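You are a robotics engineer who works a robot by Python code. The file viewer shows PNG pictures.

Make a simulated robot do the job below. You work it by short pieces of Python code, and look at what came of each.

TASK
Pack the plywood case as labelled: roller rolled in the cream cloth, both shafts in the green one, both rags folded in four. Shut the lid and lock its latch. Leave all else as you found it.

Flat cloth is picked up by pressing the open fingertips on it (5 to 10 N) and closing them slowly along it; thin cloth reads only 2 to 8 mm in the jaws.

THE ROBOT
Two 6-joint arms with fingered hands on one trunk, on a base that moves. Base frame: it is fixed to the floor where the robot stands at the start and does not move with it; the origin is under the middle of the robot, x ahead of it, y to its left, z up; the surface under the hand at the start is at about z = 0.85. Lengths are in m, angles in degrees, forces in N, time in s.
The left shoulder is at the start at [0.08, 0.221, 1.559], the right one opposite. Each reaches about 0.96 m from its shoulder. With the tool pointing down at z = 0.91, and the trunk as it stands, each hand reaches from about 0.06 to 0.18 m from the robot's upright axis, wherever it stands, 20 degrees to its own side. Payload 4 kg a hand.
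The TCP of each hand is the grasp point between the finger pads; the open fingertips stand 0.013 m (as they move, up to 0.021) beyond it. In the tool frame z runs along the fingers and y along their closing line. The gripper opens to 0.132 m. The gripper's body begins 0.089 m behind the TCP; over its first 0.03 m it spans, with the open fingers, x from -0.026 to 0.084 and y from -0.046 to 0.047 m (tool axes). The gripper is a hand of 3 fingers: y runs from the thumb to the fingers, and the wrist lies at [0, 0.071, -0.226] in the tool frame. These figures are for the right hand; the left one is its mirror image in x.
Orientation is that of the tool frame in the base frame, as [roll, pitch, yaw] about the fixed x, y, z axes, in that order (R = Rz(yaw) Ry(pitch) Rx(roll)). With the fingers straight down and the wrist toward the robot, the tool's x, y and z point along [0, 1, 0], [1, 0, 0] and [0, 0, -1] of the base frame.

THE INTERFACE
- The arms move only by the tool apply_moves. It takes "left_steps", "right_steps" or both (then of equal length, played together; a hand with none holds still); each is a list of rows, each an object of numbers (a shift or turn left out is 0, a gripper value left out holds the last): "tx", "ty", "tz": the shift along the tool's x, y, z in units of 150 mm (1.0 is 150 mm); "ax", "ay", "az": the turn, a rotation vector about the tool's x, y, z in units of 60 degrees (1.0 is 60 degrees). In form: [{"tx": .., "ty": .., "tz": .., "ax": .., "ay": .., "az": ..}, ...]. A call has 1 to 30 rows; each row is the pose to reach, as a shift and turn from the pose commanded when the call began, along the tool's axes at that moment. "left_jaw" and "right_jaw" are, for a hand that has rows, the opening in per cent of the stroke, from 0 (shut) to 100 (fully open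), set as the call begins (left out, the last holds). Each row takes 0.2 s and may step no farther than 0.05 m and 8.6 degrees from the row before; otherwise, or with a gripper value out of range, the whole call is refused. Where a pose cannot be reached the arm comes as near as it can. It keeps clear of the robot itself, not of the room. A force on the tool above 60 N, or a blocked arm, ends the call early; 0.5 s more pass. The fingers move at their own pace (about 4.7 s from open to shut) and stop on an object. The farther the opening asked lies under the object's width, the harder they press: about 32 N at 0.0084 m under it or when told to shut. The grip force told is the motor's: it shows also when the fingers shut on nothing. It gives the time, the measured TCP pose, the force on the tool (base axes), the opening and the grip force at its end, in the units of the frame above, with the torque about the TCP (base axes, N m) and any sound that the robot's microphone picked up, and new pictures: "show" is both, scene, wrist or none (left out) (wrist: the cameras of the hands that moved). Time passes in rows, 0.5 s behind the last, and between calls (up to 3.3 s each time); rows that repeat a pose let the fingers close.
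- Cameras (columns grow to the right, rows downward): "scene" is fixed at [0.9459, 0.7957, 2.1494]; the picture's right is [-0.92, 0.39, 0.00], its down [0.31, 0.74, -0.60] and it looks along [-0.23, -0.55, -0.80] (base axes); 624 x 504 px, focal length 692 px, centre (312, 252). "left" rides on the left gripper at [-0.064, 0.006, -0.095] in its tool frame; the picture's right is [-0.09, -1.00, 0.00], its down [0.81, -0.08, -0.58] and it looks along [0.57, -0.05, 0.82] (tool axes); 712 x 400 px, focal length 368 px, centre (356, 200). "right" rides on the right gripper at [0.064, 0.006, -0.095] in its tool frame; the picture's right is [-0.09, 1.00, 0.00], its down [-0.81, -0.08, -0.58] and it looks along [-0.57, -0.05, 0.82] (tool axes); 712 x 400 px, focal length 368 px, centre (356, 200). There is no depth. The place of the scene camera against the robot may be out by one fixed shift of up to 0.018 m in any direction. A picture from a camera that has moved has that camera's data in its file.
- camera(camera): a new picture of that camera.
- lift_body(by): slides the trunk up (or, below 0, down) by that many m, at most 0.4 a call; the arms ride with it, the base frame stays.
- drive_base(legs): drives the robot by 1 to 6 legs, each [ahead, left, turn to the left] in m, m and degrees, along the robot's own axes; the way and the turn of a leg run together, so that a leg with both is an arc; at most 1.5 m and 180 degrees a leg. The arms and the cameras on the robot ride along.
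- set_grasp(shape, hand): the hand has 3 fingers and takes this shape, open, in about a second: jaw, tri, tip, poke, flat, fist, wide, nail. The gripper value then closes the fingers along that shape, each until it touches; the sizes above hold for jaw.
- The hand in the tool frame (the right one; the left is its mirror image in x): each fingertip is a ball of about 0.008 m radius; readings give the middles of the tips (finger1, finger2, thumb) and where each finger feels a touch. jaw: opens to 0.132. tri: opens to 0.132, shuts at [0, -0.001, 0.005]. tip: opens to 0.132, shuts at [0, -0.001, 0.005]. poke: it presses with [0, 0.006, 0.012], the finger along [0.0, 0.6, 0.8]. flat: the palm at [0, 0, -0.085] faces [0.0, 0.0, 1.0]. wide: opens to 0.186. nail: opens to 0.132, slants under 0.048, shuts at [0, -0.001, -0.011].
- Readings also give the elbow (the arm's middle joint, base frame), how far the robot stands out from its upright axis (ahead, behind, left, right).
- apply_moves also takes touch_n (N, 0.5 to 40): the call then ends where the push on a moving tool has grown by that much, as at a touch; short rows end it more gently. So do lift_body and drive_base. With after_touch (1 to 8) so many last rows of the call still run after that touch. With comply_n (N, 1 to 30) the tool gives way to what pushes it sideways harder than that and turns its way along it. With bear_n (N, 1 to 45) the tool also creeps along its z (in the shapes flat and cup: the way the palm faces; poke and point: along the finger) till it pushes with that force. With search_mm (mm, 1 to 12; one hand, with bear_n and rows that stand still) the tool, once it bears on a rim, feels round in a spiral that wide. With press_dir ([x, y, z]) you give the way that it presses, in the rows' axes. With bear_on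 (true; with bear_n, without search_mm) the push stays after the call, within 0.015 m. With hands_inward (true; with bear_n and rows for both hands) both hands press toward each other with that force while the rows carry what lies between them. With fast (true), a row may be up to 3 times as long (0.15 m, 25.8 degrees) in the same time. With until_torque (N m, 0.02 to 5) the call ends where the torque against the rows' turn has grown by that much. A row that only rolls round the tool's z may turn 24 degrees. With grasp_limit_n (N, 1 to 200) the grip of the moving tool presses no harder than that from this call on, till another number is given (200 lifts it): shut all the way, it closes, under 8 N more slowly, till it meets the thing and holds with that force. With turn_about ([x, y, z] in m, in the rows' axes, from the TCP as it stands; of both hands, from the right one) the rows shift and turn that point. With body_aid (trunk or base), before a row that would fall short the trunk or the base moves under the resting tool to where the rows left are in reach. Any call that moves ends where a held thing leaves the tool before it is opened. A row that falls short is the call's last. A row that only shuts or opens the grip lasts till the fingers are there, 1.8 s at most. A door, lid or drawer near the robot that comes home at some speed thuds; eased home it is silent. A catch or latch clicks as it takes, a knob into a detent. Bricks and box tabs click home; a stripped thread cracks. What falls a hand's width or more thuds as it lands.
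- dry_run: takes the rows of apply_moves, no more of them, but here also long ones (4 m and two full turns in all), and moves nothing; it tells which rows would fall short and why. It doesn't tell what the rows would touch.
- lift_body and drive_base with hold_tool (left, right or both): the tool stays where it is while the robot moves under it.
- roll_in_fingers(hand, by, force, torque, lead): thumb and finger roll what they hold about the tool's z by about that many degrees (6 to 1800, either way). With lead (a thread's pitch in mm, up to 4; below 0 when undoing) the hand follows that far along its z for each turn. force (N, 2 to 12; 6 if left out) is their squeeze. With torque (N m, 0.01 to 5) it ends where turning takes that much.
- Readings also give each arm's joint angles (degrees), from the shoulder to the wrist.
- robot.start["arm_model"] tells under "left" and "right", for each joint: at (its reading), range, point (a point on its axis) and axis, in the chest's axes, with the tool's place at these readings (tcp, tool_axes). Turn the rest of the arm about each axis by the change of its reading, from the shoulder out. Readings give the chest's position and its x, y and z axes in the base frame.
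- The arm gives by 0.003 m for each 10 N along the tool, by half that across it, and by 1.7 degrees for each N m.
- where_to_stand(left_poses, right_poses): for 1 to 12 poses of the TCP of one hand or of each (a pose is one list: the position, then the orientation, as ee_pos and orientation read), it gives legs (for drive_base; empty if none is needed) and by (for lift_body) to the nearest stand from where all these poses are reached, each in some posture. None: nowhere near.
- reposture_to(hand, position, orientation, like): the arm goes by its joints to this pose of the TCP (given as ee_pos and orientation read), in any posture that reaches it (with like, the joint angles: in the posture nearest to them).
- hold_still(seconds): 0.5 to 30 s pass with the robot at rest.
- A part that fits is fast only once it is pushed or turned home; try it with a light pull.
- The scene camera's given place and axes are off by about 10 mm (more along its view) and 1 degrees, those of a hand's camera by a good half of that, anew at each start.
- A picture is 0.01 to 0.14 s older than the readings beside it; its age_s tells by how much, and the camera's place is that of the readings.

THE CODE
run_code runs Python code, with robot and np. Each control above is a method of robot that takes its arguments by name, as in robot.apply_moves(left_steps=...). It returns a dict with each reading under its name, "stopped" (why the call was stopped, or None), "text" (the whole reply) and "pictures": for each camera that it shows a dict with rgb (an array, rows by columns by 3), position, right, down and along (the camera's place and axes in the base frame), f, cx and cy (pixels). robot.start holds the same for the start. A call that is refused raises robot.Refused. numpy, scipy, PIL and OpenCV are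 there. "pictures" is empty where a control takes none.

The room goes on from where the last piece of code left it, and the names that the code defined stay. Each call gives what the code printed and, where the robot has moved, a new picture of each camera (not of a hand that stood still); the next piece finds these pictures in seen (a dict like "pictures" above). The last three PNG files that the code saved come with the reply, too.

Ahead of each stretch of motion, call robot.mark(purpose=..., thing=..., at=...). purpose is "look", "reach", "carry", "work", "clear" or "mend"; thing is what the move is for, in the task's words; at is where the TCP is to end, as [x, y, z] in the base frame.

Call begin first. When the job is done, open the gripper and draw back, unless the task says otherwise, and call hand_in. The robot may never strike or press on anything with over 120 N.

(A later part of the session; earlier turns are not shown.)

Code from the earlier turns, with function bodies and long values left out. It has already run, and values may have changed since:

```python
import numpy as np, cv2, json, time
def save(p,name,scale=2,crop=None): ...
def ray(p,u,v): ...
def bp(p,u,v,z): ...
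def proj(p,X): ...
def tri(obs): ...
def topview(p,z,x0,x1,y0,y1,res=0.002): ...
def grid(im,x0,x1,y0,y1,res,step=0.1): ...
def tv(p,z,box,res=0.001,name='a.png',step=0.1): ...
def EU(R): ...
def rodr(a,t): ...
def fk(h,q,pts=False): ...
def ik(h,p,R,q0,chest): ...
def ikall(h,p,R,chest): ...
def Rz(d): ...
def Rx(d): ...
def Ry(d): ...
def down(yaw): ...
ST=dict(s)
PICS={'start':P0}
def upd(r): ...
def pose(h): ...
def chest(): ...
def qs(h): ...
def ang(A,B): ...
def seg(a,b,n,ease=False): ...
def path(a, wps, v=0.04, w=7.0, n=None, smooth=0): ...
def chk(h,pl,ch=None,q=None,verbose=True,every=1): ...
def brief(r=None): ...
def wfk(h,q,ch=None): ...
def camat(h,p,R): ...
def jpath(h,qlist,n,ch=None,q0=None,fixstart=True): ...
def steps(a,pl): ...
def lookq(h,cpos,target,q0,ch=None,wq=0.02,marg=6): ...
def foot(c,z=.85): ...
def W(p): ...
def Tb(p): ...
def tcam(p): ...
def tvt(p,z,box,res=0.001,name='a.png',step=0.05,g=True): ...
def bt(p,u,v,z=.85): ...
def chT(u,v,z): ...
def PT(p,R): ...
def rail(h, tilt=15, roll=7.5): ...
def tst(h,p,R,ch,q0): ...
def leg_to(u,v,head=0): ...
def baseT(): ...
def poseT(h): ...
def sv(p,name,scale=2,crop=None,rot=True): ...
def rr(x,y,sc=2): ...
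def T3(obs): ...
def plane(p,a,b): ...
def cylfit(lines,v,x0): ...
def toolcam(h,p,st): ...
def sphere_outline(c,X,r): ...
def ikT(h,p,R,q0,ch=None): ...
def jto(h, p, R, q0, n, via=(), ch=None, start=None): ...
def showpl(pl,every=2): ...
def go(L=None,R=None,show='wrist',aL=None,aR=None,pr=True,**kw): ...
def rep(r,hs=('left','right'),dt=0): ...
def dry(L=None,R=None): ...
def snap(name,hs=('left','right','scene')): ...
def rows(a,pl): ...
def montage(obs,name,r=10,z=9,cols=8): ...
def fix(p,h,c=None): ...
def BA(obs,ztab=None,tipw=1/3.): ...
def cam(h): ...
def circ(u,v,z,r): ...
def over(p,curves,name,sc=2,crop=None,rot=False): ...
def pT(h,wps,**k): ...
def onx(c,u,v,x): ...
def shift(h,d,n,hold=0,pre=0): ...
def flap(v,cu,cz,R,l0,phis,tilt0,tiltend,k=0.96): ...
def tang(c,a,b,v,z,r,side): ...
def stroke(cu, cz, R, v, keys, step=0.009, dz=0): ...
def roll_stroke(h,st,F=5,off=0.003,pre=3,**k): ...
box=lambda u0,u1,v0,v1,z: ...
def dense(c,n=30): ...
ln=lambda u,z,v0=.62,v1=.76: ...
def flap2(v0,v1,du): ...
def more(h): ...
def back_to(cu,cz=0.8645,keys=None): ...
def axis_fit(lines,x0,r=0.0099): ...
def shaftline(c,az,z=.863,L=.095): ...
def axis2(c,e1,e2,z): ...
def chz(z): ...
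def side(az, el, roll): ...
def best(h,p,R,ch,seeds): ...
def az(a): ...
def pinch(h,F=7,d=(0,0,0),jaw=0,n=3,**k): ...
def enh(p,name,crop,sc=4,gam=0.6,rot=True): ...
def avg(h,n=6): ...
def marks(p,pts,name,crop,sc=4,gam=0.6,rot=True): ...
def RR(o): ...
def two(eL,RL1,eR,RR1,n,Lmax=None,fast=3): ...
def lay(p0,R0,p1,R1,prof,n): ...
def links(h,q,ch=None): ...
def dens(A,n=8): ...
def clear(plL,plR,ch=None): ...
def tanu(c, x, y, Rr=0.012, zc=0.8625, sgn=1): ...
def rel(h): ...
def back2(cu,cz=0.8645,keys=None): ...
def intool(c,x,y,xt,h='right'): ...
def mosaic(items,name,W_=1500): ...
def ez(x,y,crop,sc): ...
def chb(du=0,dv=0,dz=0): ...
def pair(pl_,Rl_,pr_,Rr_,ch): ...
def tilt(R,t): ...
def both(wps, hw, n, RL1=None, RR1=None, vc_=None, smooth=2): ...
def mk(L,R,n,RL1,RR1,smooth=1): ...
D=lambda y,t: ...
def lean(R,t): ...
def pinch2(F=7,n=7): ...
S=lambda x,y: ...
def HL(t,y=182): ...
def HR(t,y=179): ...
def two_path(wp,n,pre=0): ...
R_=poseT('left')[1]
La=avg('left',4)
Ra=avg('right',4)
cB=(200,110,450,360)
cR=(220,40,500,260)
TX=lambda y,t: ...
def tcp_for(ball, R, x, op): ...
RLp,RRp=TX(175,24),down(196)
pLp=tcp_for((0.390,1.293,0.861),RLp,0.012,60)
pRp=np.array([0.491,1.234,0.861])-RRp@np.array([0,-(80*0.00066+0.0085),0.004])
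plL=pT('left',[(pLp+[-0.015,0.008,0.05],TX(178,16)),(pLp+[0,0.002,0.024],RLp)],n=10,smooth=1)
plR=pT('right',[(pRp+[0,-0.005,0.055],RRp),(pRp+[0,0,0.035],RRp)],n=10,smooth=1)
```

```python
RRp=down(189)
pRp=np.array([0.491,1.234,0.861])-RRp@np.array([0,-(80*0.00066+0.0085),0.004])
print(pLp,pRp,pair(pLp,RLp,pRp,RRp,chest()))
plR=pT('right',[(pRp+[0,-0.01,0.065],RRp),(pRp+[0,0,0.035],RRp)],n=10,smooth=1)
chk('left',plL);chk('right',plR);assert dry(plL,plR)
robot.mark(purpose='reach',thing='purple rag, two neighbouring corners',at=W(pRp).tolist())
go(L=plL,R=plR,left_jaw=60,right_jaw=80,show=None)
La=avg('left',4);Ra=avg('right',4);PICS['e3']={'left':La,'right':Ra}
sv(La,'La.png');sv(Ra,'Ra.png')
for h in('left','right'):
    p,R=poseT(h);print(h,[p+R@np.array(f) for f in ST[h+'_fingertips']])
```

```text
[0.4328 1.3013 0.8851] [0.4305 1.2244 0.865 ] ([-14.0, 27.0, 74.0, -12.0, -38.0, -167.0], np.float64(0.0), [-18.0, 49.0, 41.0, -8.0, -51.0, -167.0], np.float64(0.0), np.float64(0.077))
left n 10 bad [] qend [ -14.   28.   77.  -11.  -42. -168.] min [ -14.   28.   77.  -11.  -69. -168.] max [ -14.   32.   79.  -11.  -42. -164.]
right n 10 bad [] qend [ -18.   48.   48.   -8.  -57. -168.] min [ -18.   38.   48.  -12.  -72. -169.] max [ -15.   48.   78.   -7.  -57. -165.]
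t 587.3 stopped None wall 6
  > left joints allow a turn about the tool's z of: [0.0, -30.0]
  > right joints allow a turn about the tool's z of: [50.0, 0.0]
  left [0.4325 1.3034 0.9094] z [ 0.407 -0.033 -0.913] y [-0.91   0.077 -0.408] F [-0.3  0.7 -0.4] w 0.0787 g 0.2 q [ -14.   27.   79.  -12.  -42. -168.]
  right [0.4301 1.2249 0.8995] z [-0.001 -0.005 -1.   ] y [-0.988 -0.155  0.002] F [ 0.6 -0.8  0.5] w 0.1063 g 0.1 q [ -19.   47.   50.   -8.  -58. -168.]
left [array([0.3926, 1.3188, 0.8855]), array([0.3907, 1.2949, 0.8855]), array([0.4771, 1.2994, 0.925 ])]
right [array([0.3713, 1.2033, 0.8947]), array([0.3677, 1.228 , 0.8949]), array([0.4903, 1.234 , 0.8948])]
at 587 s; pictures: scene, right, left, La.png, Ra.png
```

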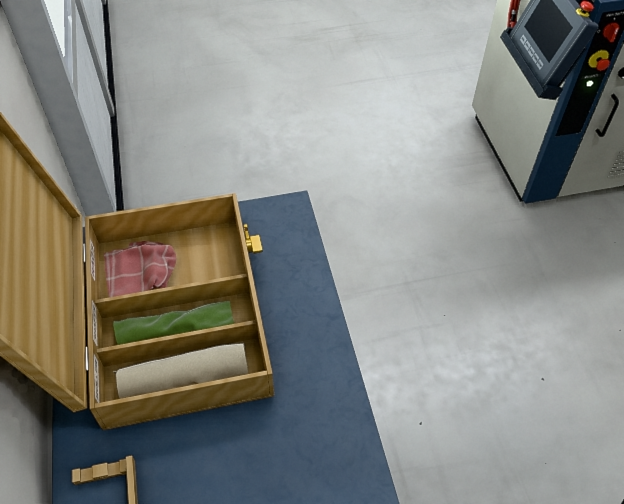

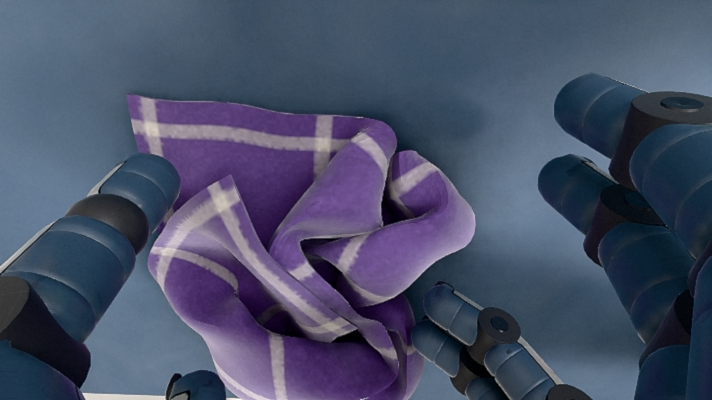

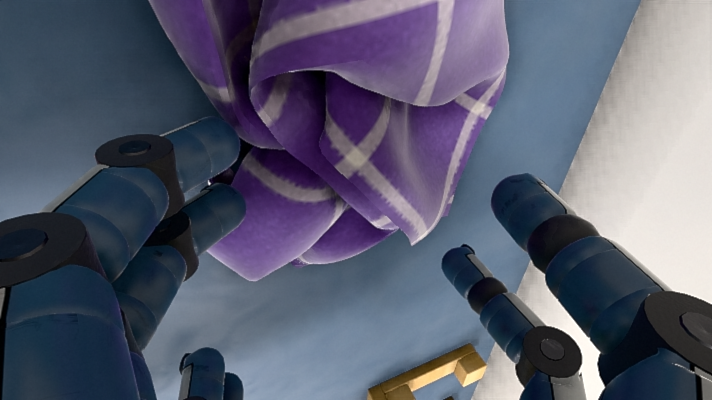

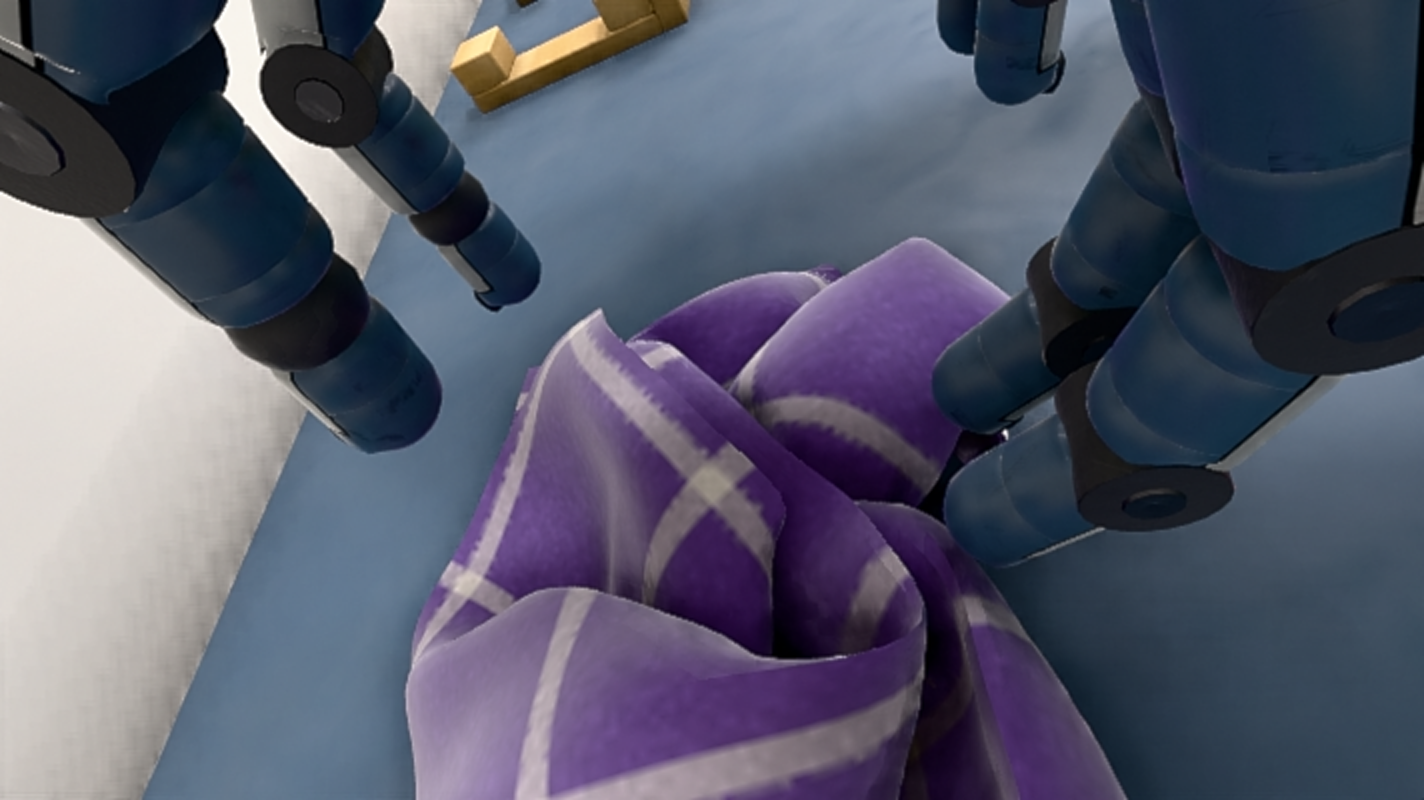

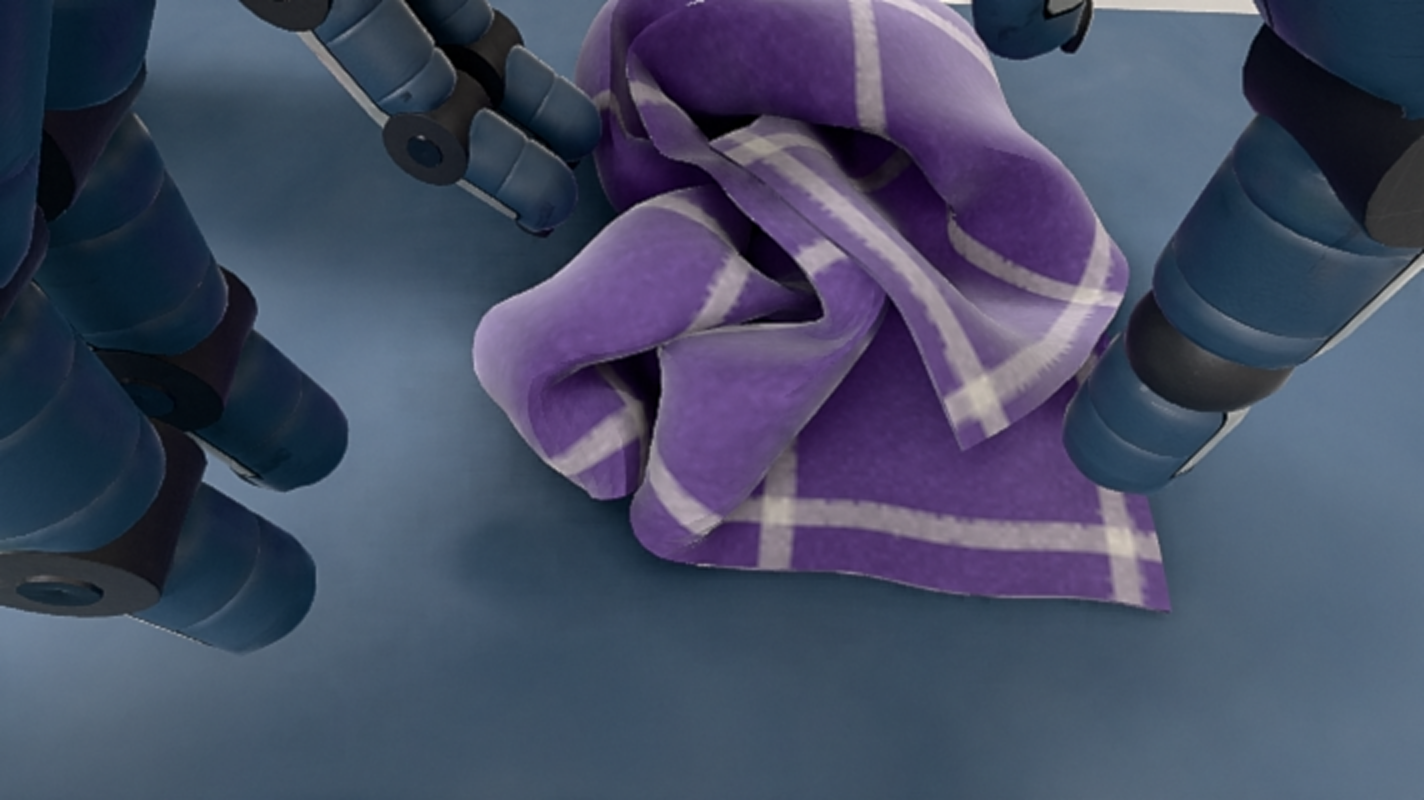

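```python
print(bt(Ra,*rr(1170,611),0.852),bt(Ra,*rr(962,450),0.882),bt(Ra,*rr(1080,335),0.878))
pRp=np.array([0.494,1.241,0.8625])-RRp@np.array([0,-0.0613,0.004])
plL=pT('left',[(pLp+[0,-0.0005,0.002],RLp)],n=4);plR=pT('right',[(pRp,RRp)],n=4)
assert dry(plL,plR)
go(L=plL,R=plR,show=None)
robot.mark(purpose='work',thing='purple rag, draw two corners out of the heap',at=W([0.26,1.10,0.865]).tolist())
pL0,pR0=poseT('left')[0],poseT('right')[0]
plL=[pose('left')]*4+pT('left',[(pL0+[-0.03,0.005,0],RLp),(pL0+[-0.06,0.02,0],TX(178,24))],n=10,smooth=1)
plR=[pose('right')]*4+pT('right',[(pR0+[-0.02,-0.05,0],down(186)),(pR0+[-0.09,-0.10,0],down(182))],n=10,smooth=1)
assert dry(plL,plR)
go(L=plL,R=plR,bear_n=6,show=None)
La=avg('left',3);Ra=avg('right',3);PICS['e4']={'left':La,'right':Ra}
sv(La,'La.png');sv(Ra,'Ra.png')
for h in('left','right'):
    p,R=poseT(h);print(h,[p+R@np.array(f) for f in ST[h+'_fingertips']])
```

```text
[0.5154 1.2235 0.852 ] [0.4706 1.2376 0.882 ] [0.4983 1.2674 0.878 ]
t 588.7 stopped None wall 6
  > left joints allow a turn about the tool's z of: [0.0, -30.0]
  > right joints allow a turn about the tool's z of: [30.0, 0.0]
  left [0.4331 1.3008 0.8869] z [ 0.405 -0.036 -0.914] y [-0.91   0.085 -0.407] F [-0.4  0.7 -0.6] w 0.0787 g 0.0 q [ -14.   27.   76.  -12.  -39. -167.]
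  right [0.4342 1.2315 0.8666] z [-0.002  0.001 -1.   ] y [-0.987 -0.163  0.002] F [ 0.1 -0.7  0.2] w 0.1063 g 0.1 q [ -19.   49.   41.   -8.  -51. -167.]
t 592.1 stopped None wall 18
  > left_touch: [[-0.0143, 0.0501, 0.0137], -, -]
  > right_touch: [[0.0127, 0.0653, 0.0145], -, -]
  > left joints allow a turn about the tool's z of: [0.0, -340.0]
  > right joints allow a turn about the tool's z of: [140.0, 0.0]
  left [0.3816 1.3174 0.8835] z [ 0.406 -0.022 -0.913] y [-0.913  0.024 -0.407] F [ 4.2 -1.2 17.6] w 0.079 g 0.2 q [ -14.   19.   87.  -16.  -43. -163.]
  right [0.3436 1.1315 0.8639] z [ 0.005  0.    -1.   ] y [-0.999 -0.031 -0.005] F [2.2 0.8 7.1] w 0.107 g 0.1 q [ -13.   26.   80.   -8.  -67. -167.]
left [array([0.3409, 1.3304, 0.8595]), array([0.3402, 1.3064, 0.8598]), array([0.4264, 1.316 , 0.899 ])]
right [array([0.2828, 1.1175, 0.8577]), array([0.2821, 1.1423, 0.859 ]), array([0.4045, 1.1331, 0.8596])]
at 592 s; pictures: scene, right, left, La.png, Ra.png
```

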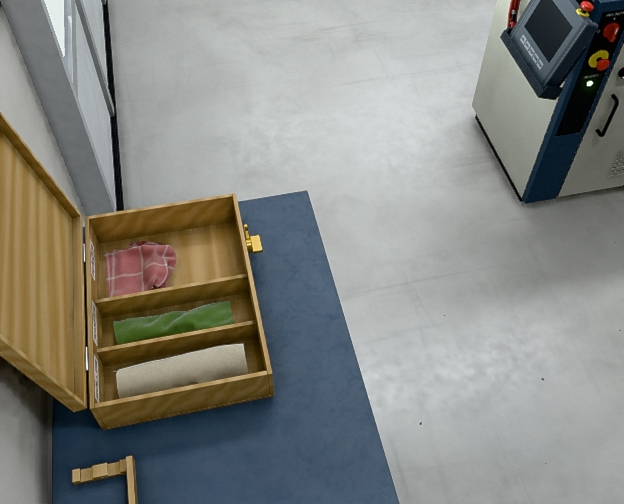

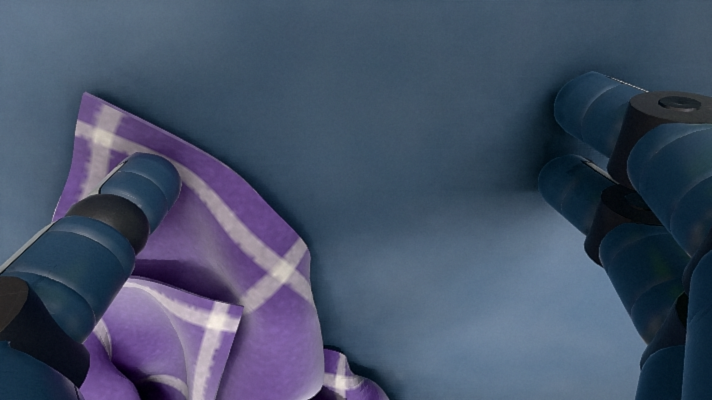

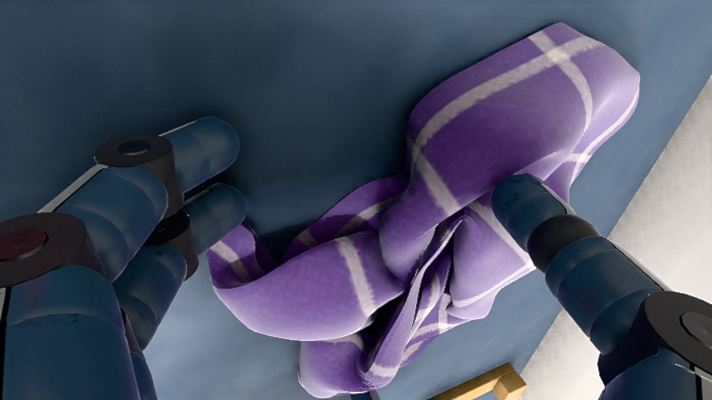

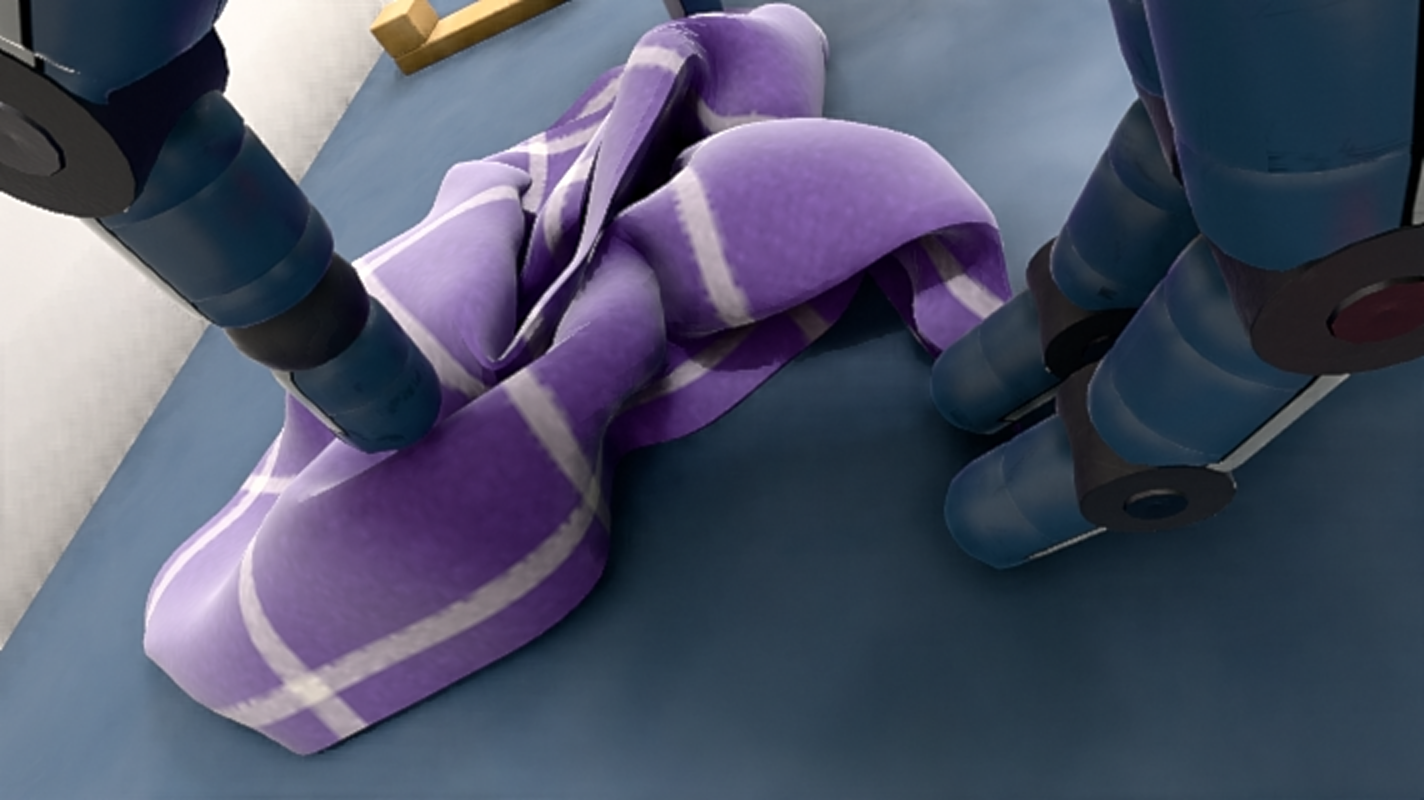

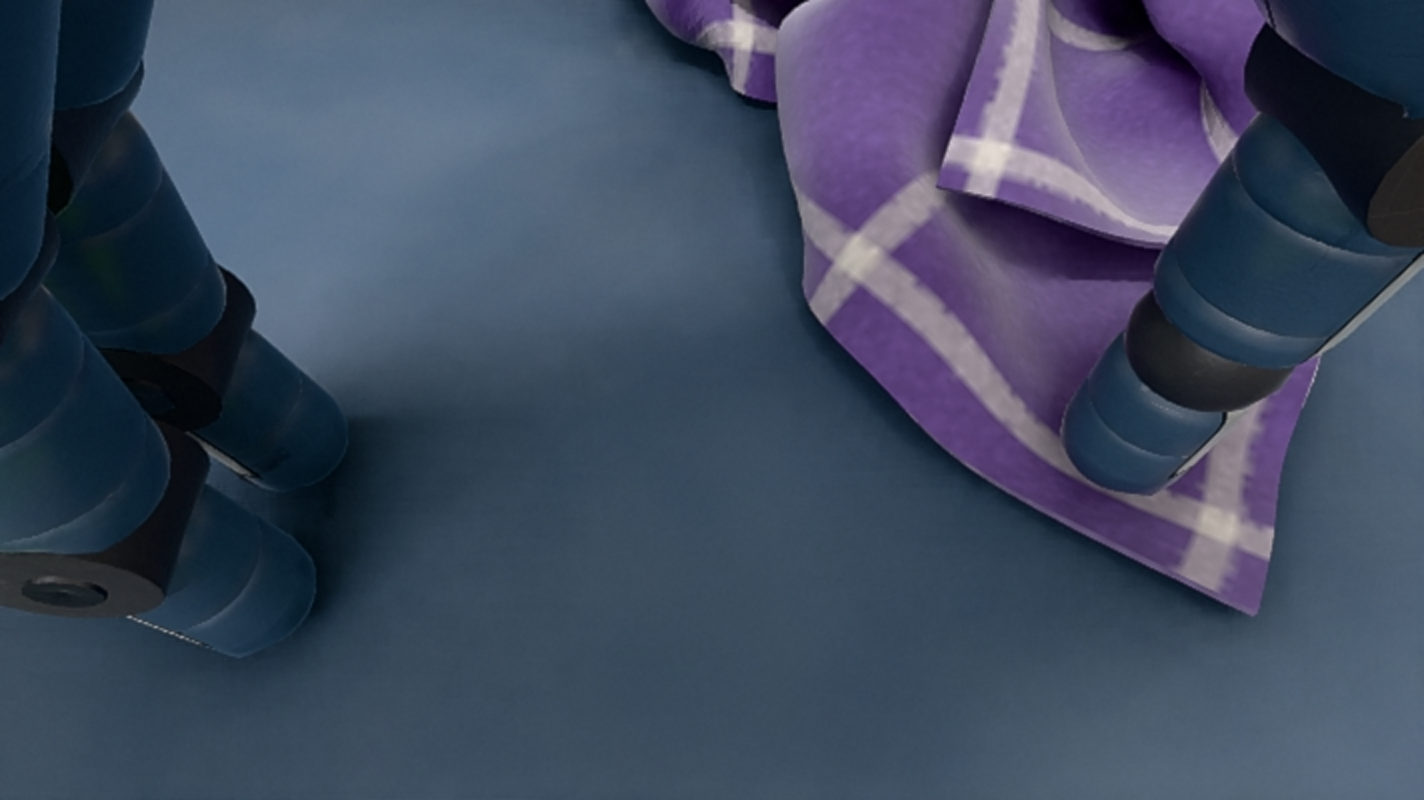

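```python
pL0,RL0=poseT('left');pR0=poseT('right')[0]
plL=pT('left',[(pL0+[-0.01,0.008,0.0028],RL0),(pL0+[-0.04,0.04,0.0028],TX(183,24))],n=9)
plR=pT('right',[(pR0+[-0.085,-0.036,0],down(174))],n=9)
assert dry(plL,plR)
go(L=plL,R=plR,show=None)
La=avg('left',3);Ra=avg('right',3);PICS['e5']={'left':La,'right':Ra}
sv(La,'La.png');sv(Ra,'Ra.png')
for h in('left','right'):
    p,R=poseT(h);print(h,[p+R@np.array(f) for f in ST[h+'_fingertips']])
```

```text
t 594.5 stopped None wall 10
  > left_touch: [[-0.0119, 0.0513, 0.014], -, -]
  > right_touch: [[0.0147, 0.0646, 0.0137], [-0.009, 0.0646, 0.0129], -]
  > left joints allow a turn about the tool's z of: [0.0, -120.0]
  > right joints allow a turn about the tool's z of: [80.0, -10.0]
  left [0.3401 1.3572 0.8836] z [ 0.4    0.019 -0.916] y [-0.915 -0.049 -0.4  ] F [ 1.6 -2.7 12.7] w 0.0794 g 0.1 q [ -13.   12.   97.  -18.  -47. -161.]
  right [0.2588 1.0947 0.8632] z [ 0.004  0.003 -1.   ] y [-0.994  0.106 -0.003] F [1.  0.2 5.7] w 0.1029 g 0.0 q [ -12.   13.  100.  -13.  -74. -162.]
left [array([0.2974, 1.3675, 0.8601]), array([0.3011, 1.3431, 0.8591]), array([0.3849, 1.3594, 0.8988])]
right [array([0.1976, 1.0887, 0.8574]), array([0.1994, 1.1139, 0.8584]), array([0.3192, 1.0883, 0.8596])]
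at 595 s; pictures: scene, right, left, La.png, Ra.png
```

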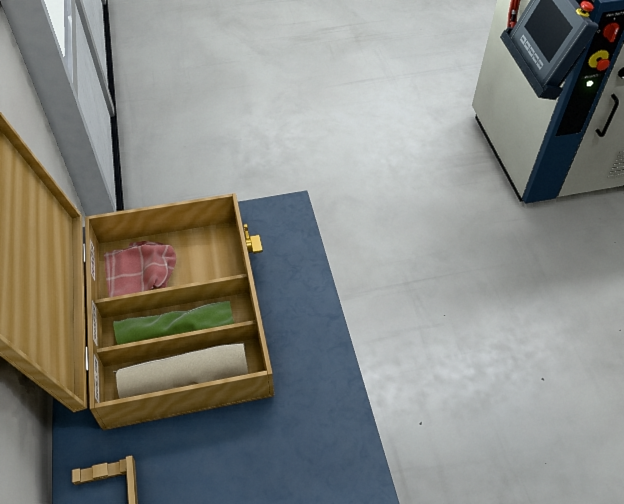

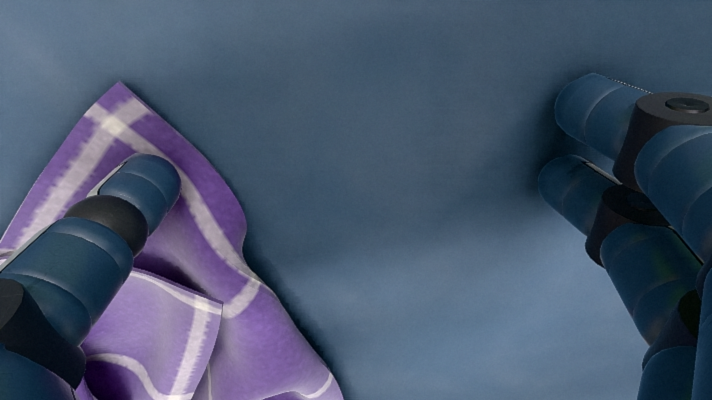

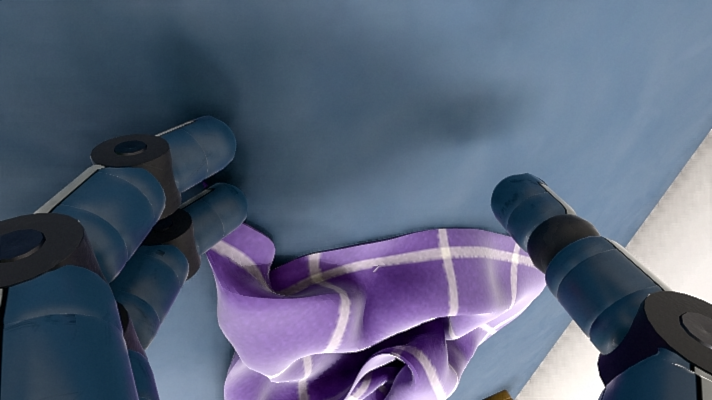

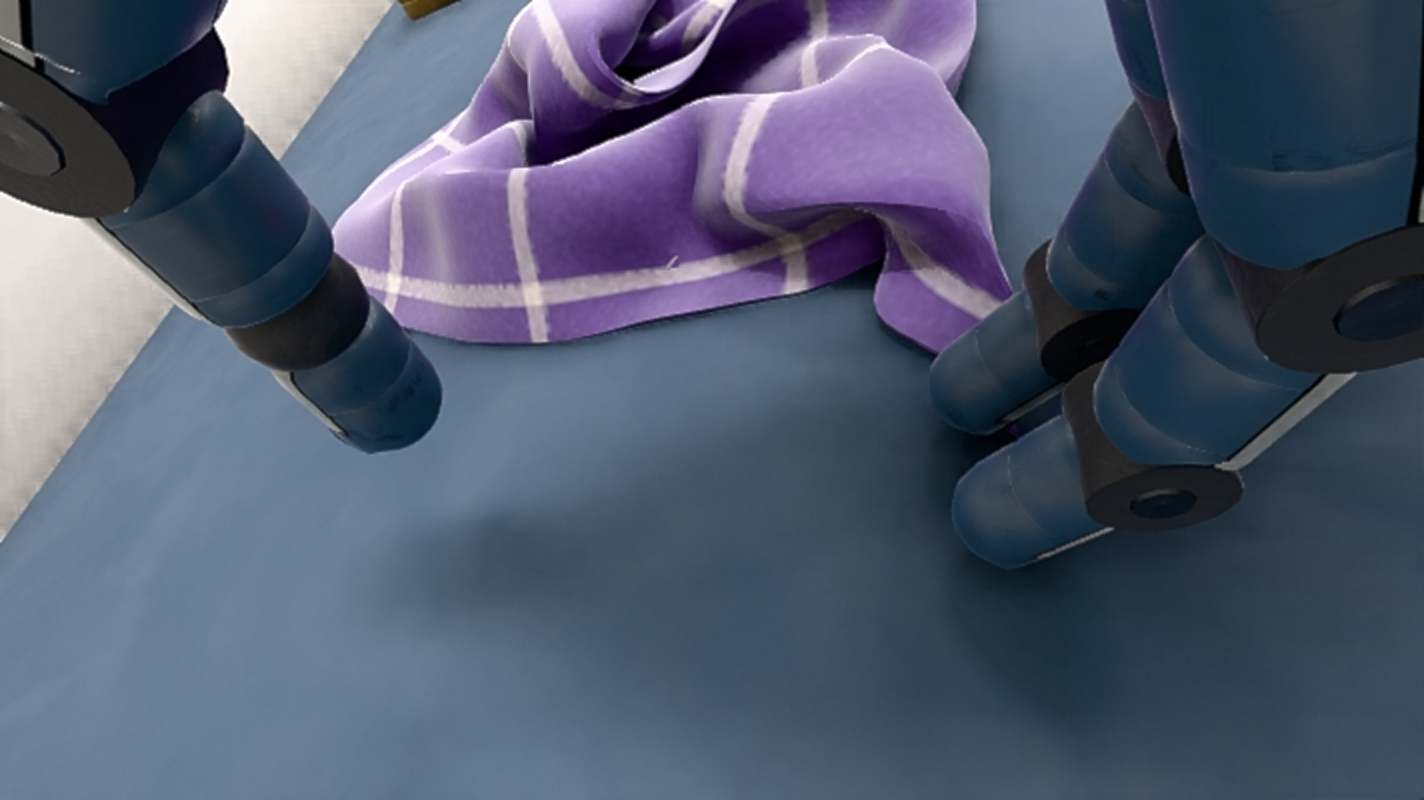

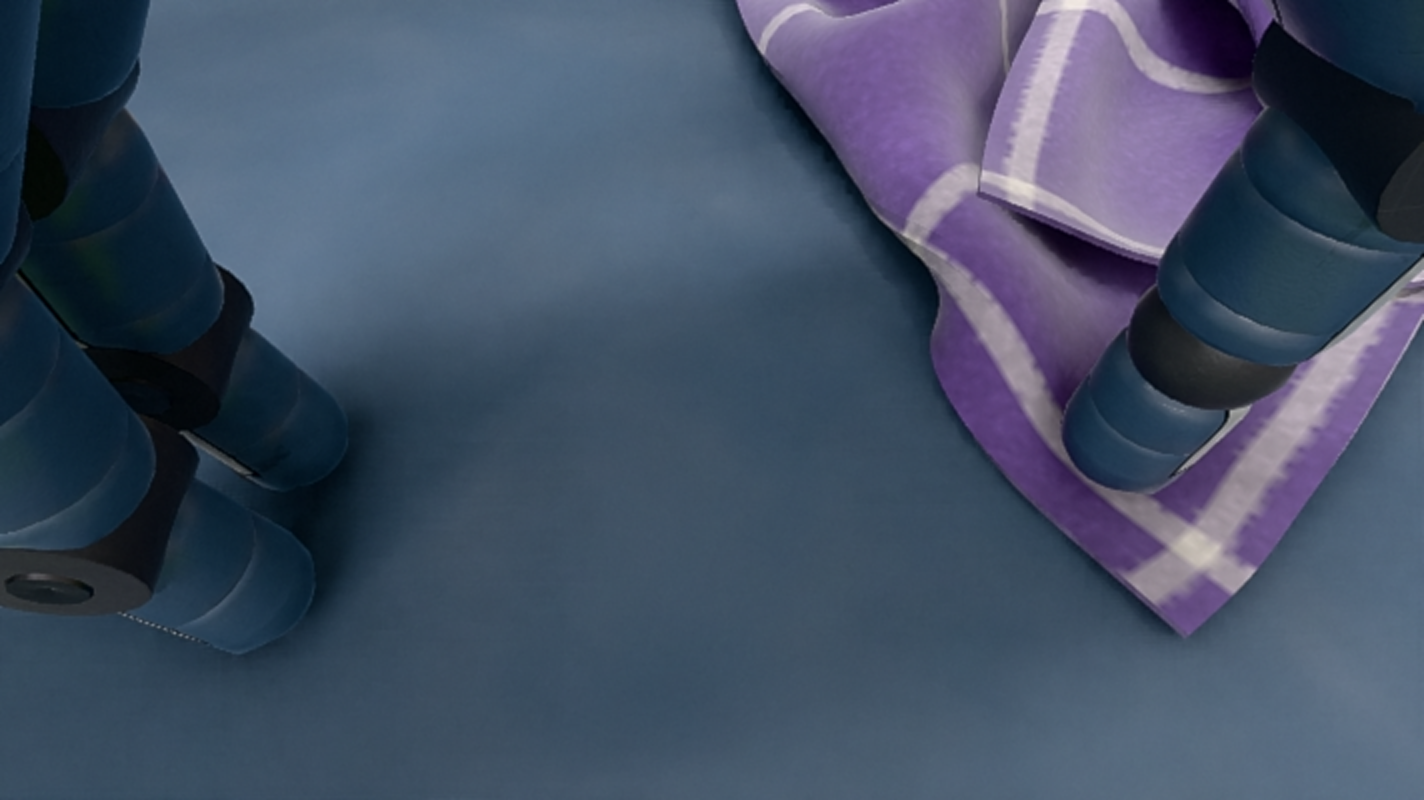

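```python
La=avg('left',4);Ra=avg('right',4)
sv(La,'a.png');sv(Ra,'b.png')
for h in ('left','right'):
    p,R=poseT(h);print(h,p,np.round(R,3))
print([k for k in ST.keys()])
print(ST['text'])
```

```text
left [0.3401 1.3572 0.8836] [[ 0.052 -0.915  0.4  ]
 [-0.999 -0.049  0.019]
 [ 0.002 -0.4   -0.916]]
right [0.2588 1.0947 0.8632] [[-0.106 -0.994  0.004]
 [-0.994  0.106  0.003]
 [-0.003 -0.003 -1.   ]]
['stopped', 'text', 't', 'left_ee_pos', 'left_orientation', 'left_ft_force', 'left_moment', 'left_gripper_width', 'left_finger_force', 'left_shape', 'left_fingertips', 'left_joint angles', 'left_elbow', 'right_ee_pos', 'right_orientation', 'right_ft_force', 'right_moment', 'right_gripper_width', 'right_finger_force', 'right_shape', 'right_fingertips', 'right_joint angles', 'right_elbow', 'trunk travel left (down, up)', 'robot x, y, heading', 'stands out', 'chest position', 'chest axes', 'pictures', 'arm_model', "left joints allow a turn about the tool's z of", "right joints allow a turn about the tool's z of", 'left_mean force', 'left_touch', 'right_mean force', 'stopped in row 9 (left hand)', 'right_touch', 'stopped in row 7 (right hand)', 'stopped in row 5 (right hand)', 'stopped in row 11 (right hand)', 'stopped in row 4 (right hand)']
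t: 594.5
left_ee_pos: [1.0642, 1.0085, 0.8836]
left_orientation: [-156.4, -0.1, -97.2]
left_ft_force: [1.1, -2.9, 12.7]
left_moment: [-0.14, 0.44, 0.13]
left_gripper_width: 0.0794
left_finger_force: 0.1
left_shape: tri
left_fingertips: [[-0.0126, 0.048, 0.0047], [0.012, 0.0462, 0.0066], [0.0002, -0.0472, 0.004]]
left_touch: [[-0.0119, 0.0513, 0.014], -, -]
left_joint angles: [-12.6, 11.8, 0.0, 96.8, -18.3, -47.2, -160.6]
left_elbow: [0.598, 1.155, 0.989]
right_ee_pos: [0.9377, 0.7646, 0.8632]
right_orientation: [-179.8, 0.2, -106.3]
right_ft_force: [1.0, 0.0, 5.7]
right_moment: [0.04, -0.1, 0.05]
right_gripper_width: 0.1029
right_finger_force: 0.0
right_shape: tri
right_fingertips: [[0.0125, 0.0603, 0.0055], [-0.0127, 0.0611, 0.0046], [0.0, -0.0607, 0.0038]]
right_touch: [[0.0147, 0.0646, 0.0137], [-0.009, 0.0646, 0.0129], -]
right_joint angles: [-12.4, 12.7, 0.0, 100.2, -12.6, -74.5, -161.6]
right_elbow: [0.538, 0.768, 0.991]
left joints allow a turn about the tool's z of: [0.0, -120.0]
right joints allow a turn about the tool's z of: [80.0, -10.0]
trunk travel left (down, up): [-0.601, 0.239]
robot x, y, heading: [0.3764, 0.9924, -9.3]
stands out: [0.73, 0.29, 0.31, 0.31]
chest position: [0.378, 0.9924, 1.3486]
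chest axes: [[0.9862, -0.1653, -0.001], [0.1653, 0.9862, 0.0005], [0.001, -0.0006, 1.0]]
at 595 s; pictures: a.png, b.png
```

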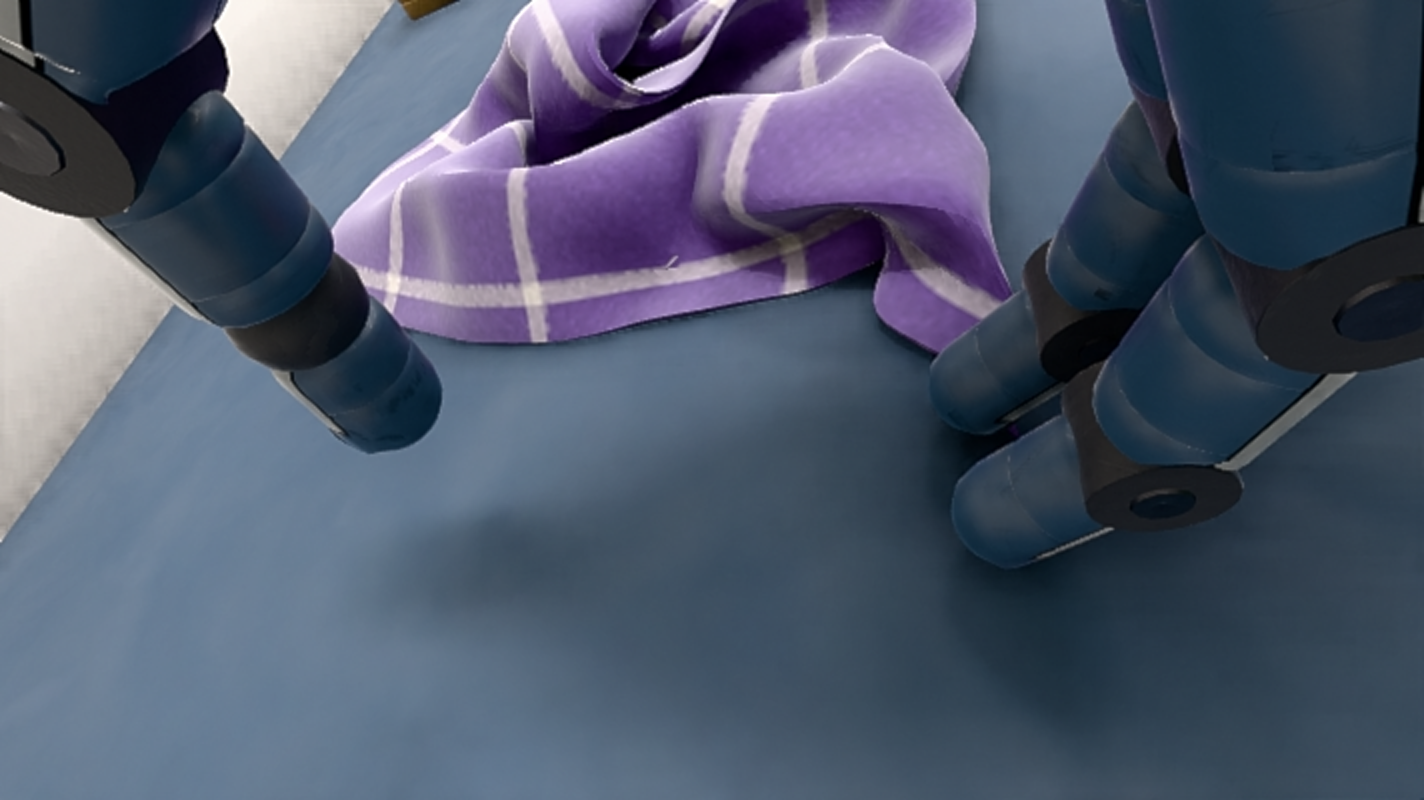

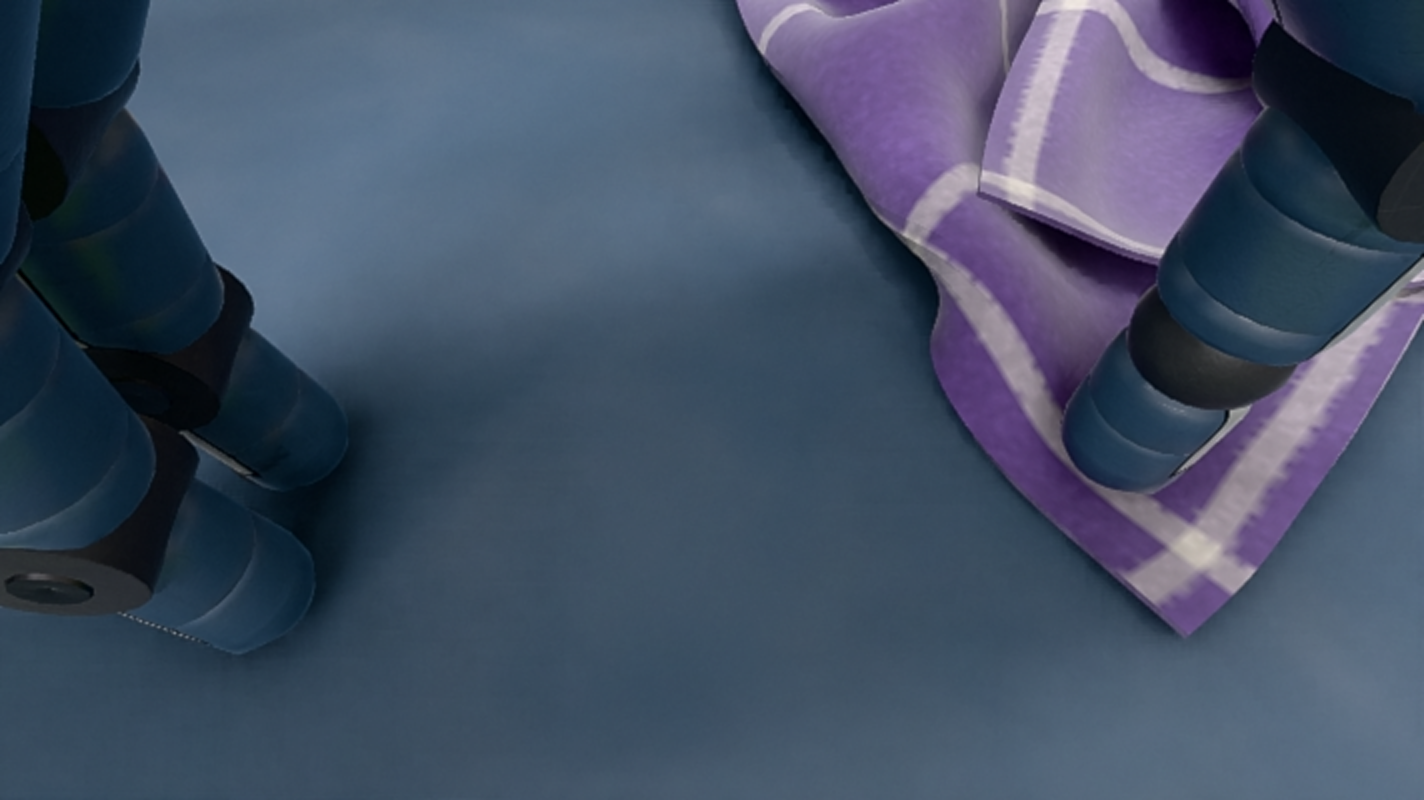

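```python
for n,(x,y) in dict(tip=(1187,636),e1=(1000,470),e1b=(935,360),e1c=(915,255),e2=(1300,515),e2b=(1420,330),X=(1200,548)).items():
    print(n,np.round(bt(Ra,*rr(x,y),0.852),3))
for z in (0.86,0.87,0.88,0.89): print('B',z,np.round(bt(Ra,*rr(980,192),z),3),np.round(bt(Ra,*rr(1150,262),z),3))
for n,(x,y) in dict(a=(935,352),b=(877,305),c=(885,262),d=(1010,300),e=(990,225),f=(1015,430),g=(540,343),h=(800,290)).items():
    print(n,np.round(bt(La,*rr(x,y),0.853),3))
tvt(Ra,0.852,(0.15,0.45,1.0,1.3),0.0005,'a.png');tvt(La,0.852,(0.2,0.55,1.1,1.45),0.0005,'b.png')
```

```text
tip [0.316 1.06  0.852]
e1 [0.302 1.089 0.852]
e1b [0.301 1.111 0.852]
e1c [0.307 1.136 0.852]
e2 [0.343 1.073 0.852]
e2b [0.388 1.101 0.852]
X [0.325 1.071 0.852]
B 0.86 [0.32  1.142 0.86 ] [0.342 1.119 0.86 ]
B 0.87 [0.312 1.131 0.87 ] [0.331 1.11  0.87 ]
B 0.88 [0.304 1.12  0.88 ] [0.32  1.102 0.88 ]
B 0.89 [0.295 1.109 0.89 ] [0.309 1.093 0.89 ]
a [0.308 1.33  0.853]
b [0.319 1.316 0.853]
c [0.317 1.304 0.853]
d [0.294 1.321 0.853]
e [0.296 1.3   0.853]
f [0.295 1.349 0.853]
g [0.406 1.308 0.853]
h [0.336 1.308 0.853]
at 595 s; pictures: a.png, b.png
```

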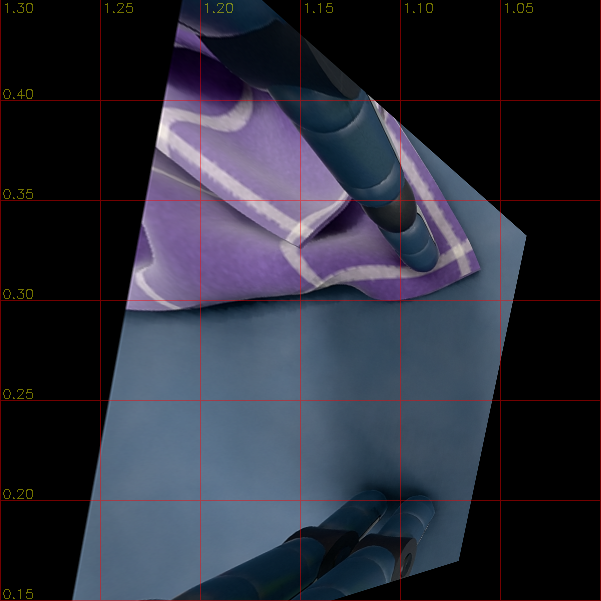

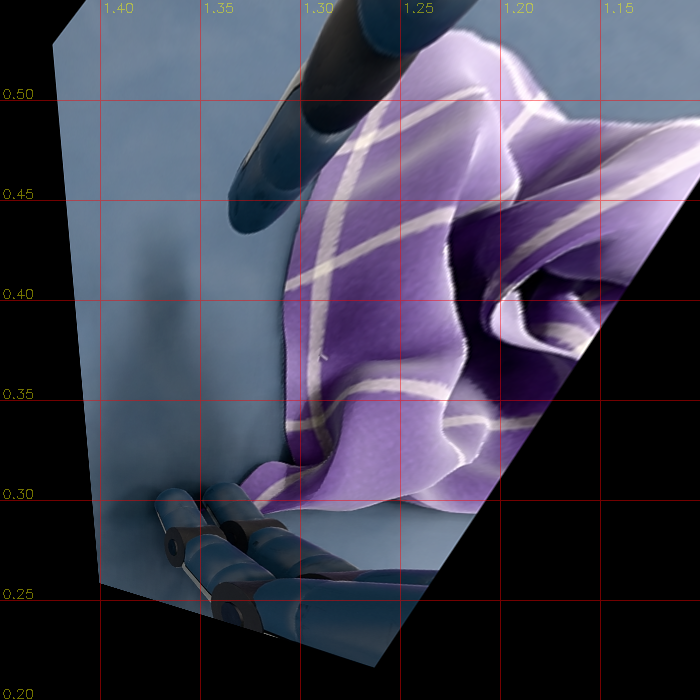

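```python
p0,R0=poseT('right')
tA=np.array([0.324,1.083,0.882]);RA=down(162)
pl=pT('right',[(p0+[0,0,0.022],R0),(tA+[0,0,0.004],RA),(tA,RA)],n=12,smooth=1)
pl=[PT(p0+[0,0,0.012],R0)]+pl[2:]
chk('right',pl);print(clear(None,pl))
robot.mark(purpose='reach',thing='purple rag',at=W(tA).tolist())
r=go(R=pl,right_jaw=16,show=None)
Ra=avg('right',4);PICS['f1']=Ra
marks(Ra,{'t':[0.324,1.083,0.852]},'a.png',(150,50,560,400),3)
```

```text
right n 11 bad [] qend [ -11.   24.   86.  -19.  -75. -151.] min [ -12.   14.   86.  -19.  -77. -162.] max [ -11.   24.  101.  -12.  -75. -151.]
[0.25 0.25 0.25 0.25 0.25 0.25 0.25 0.26 0.26 0.26 0.26]
t 598.3 stopped None wall 13
  > left_touch: [[-0.013, 0.0511, 0.0137], [0.0086, 0.0499, 0.0136], -]
  > right joints allow a turn about the tool's z of: [80.0, -20.0]
  right [0.3233 1.0844 0.8782] z [-0.01  -0.002 -1.   ] y [-0.952  0.307  0.009] F [ 0.  -0.8 -0.2] w 0.0214 g 0.1 q [ -11.   24.   87.  -19.  -76. -152.]
at 598 s; pictures: scene, right, a.png
```

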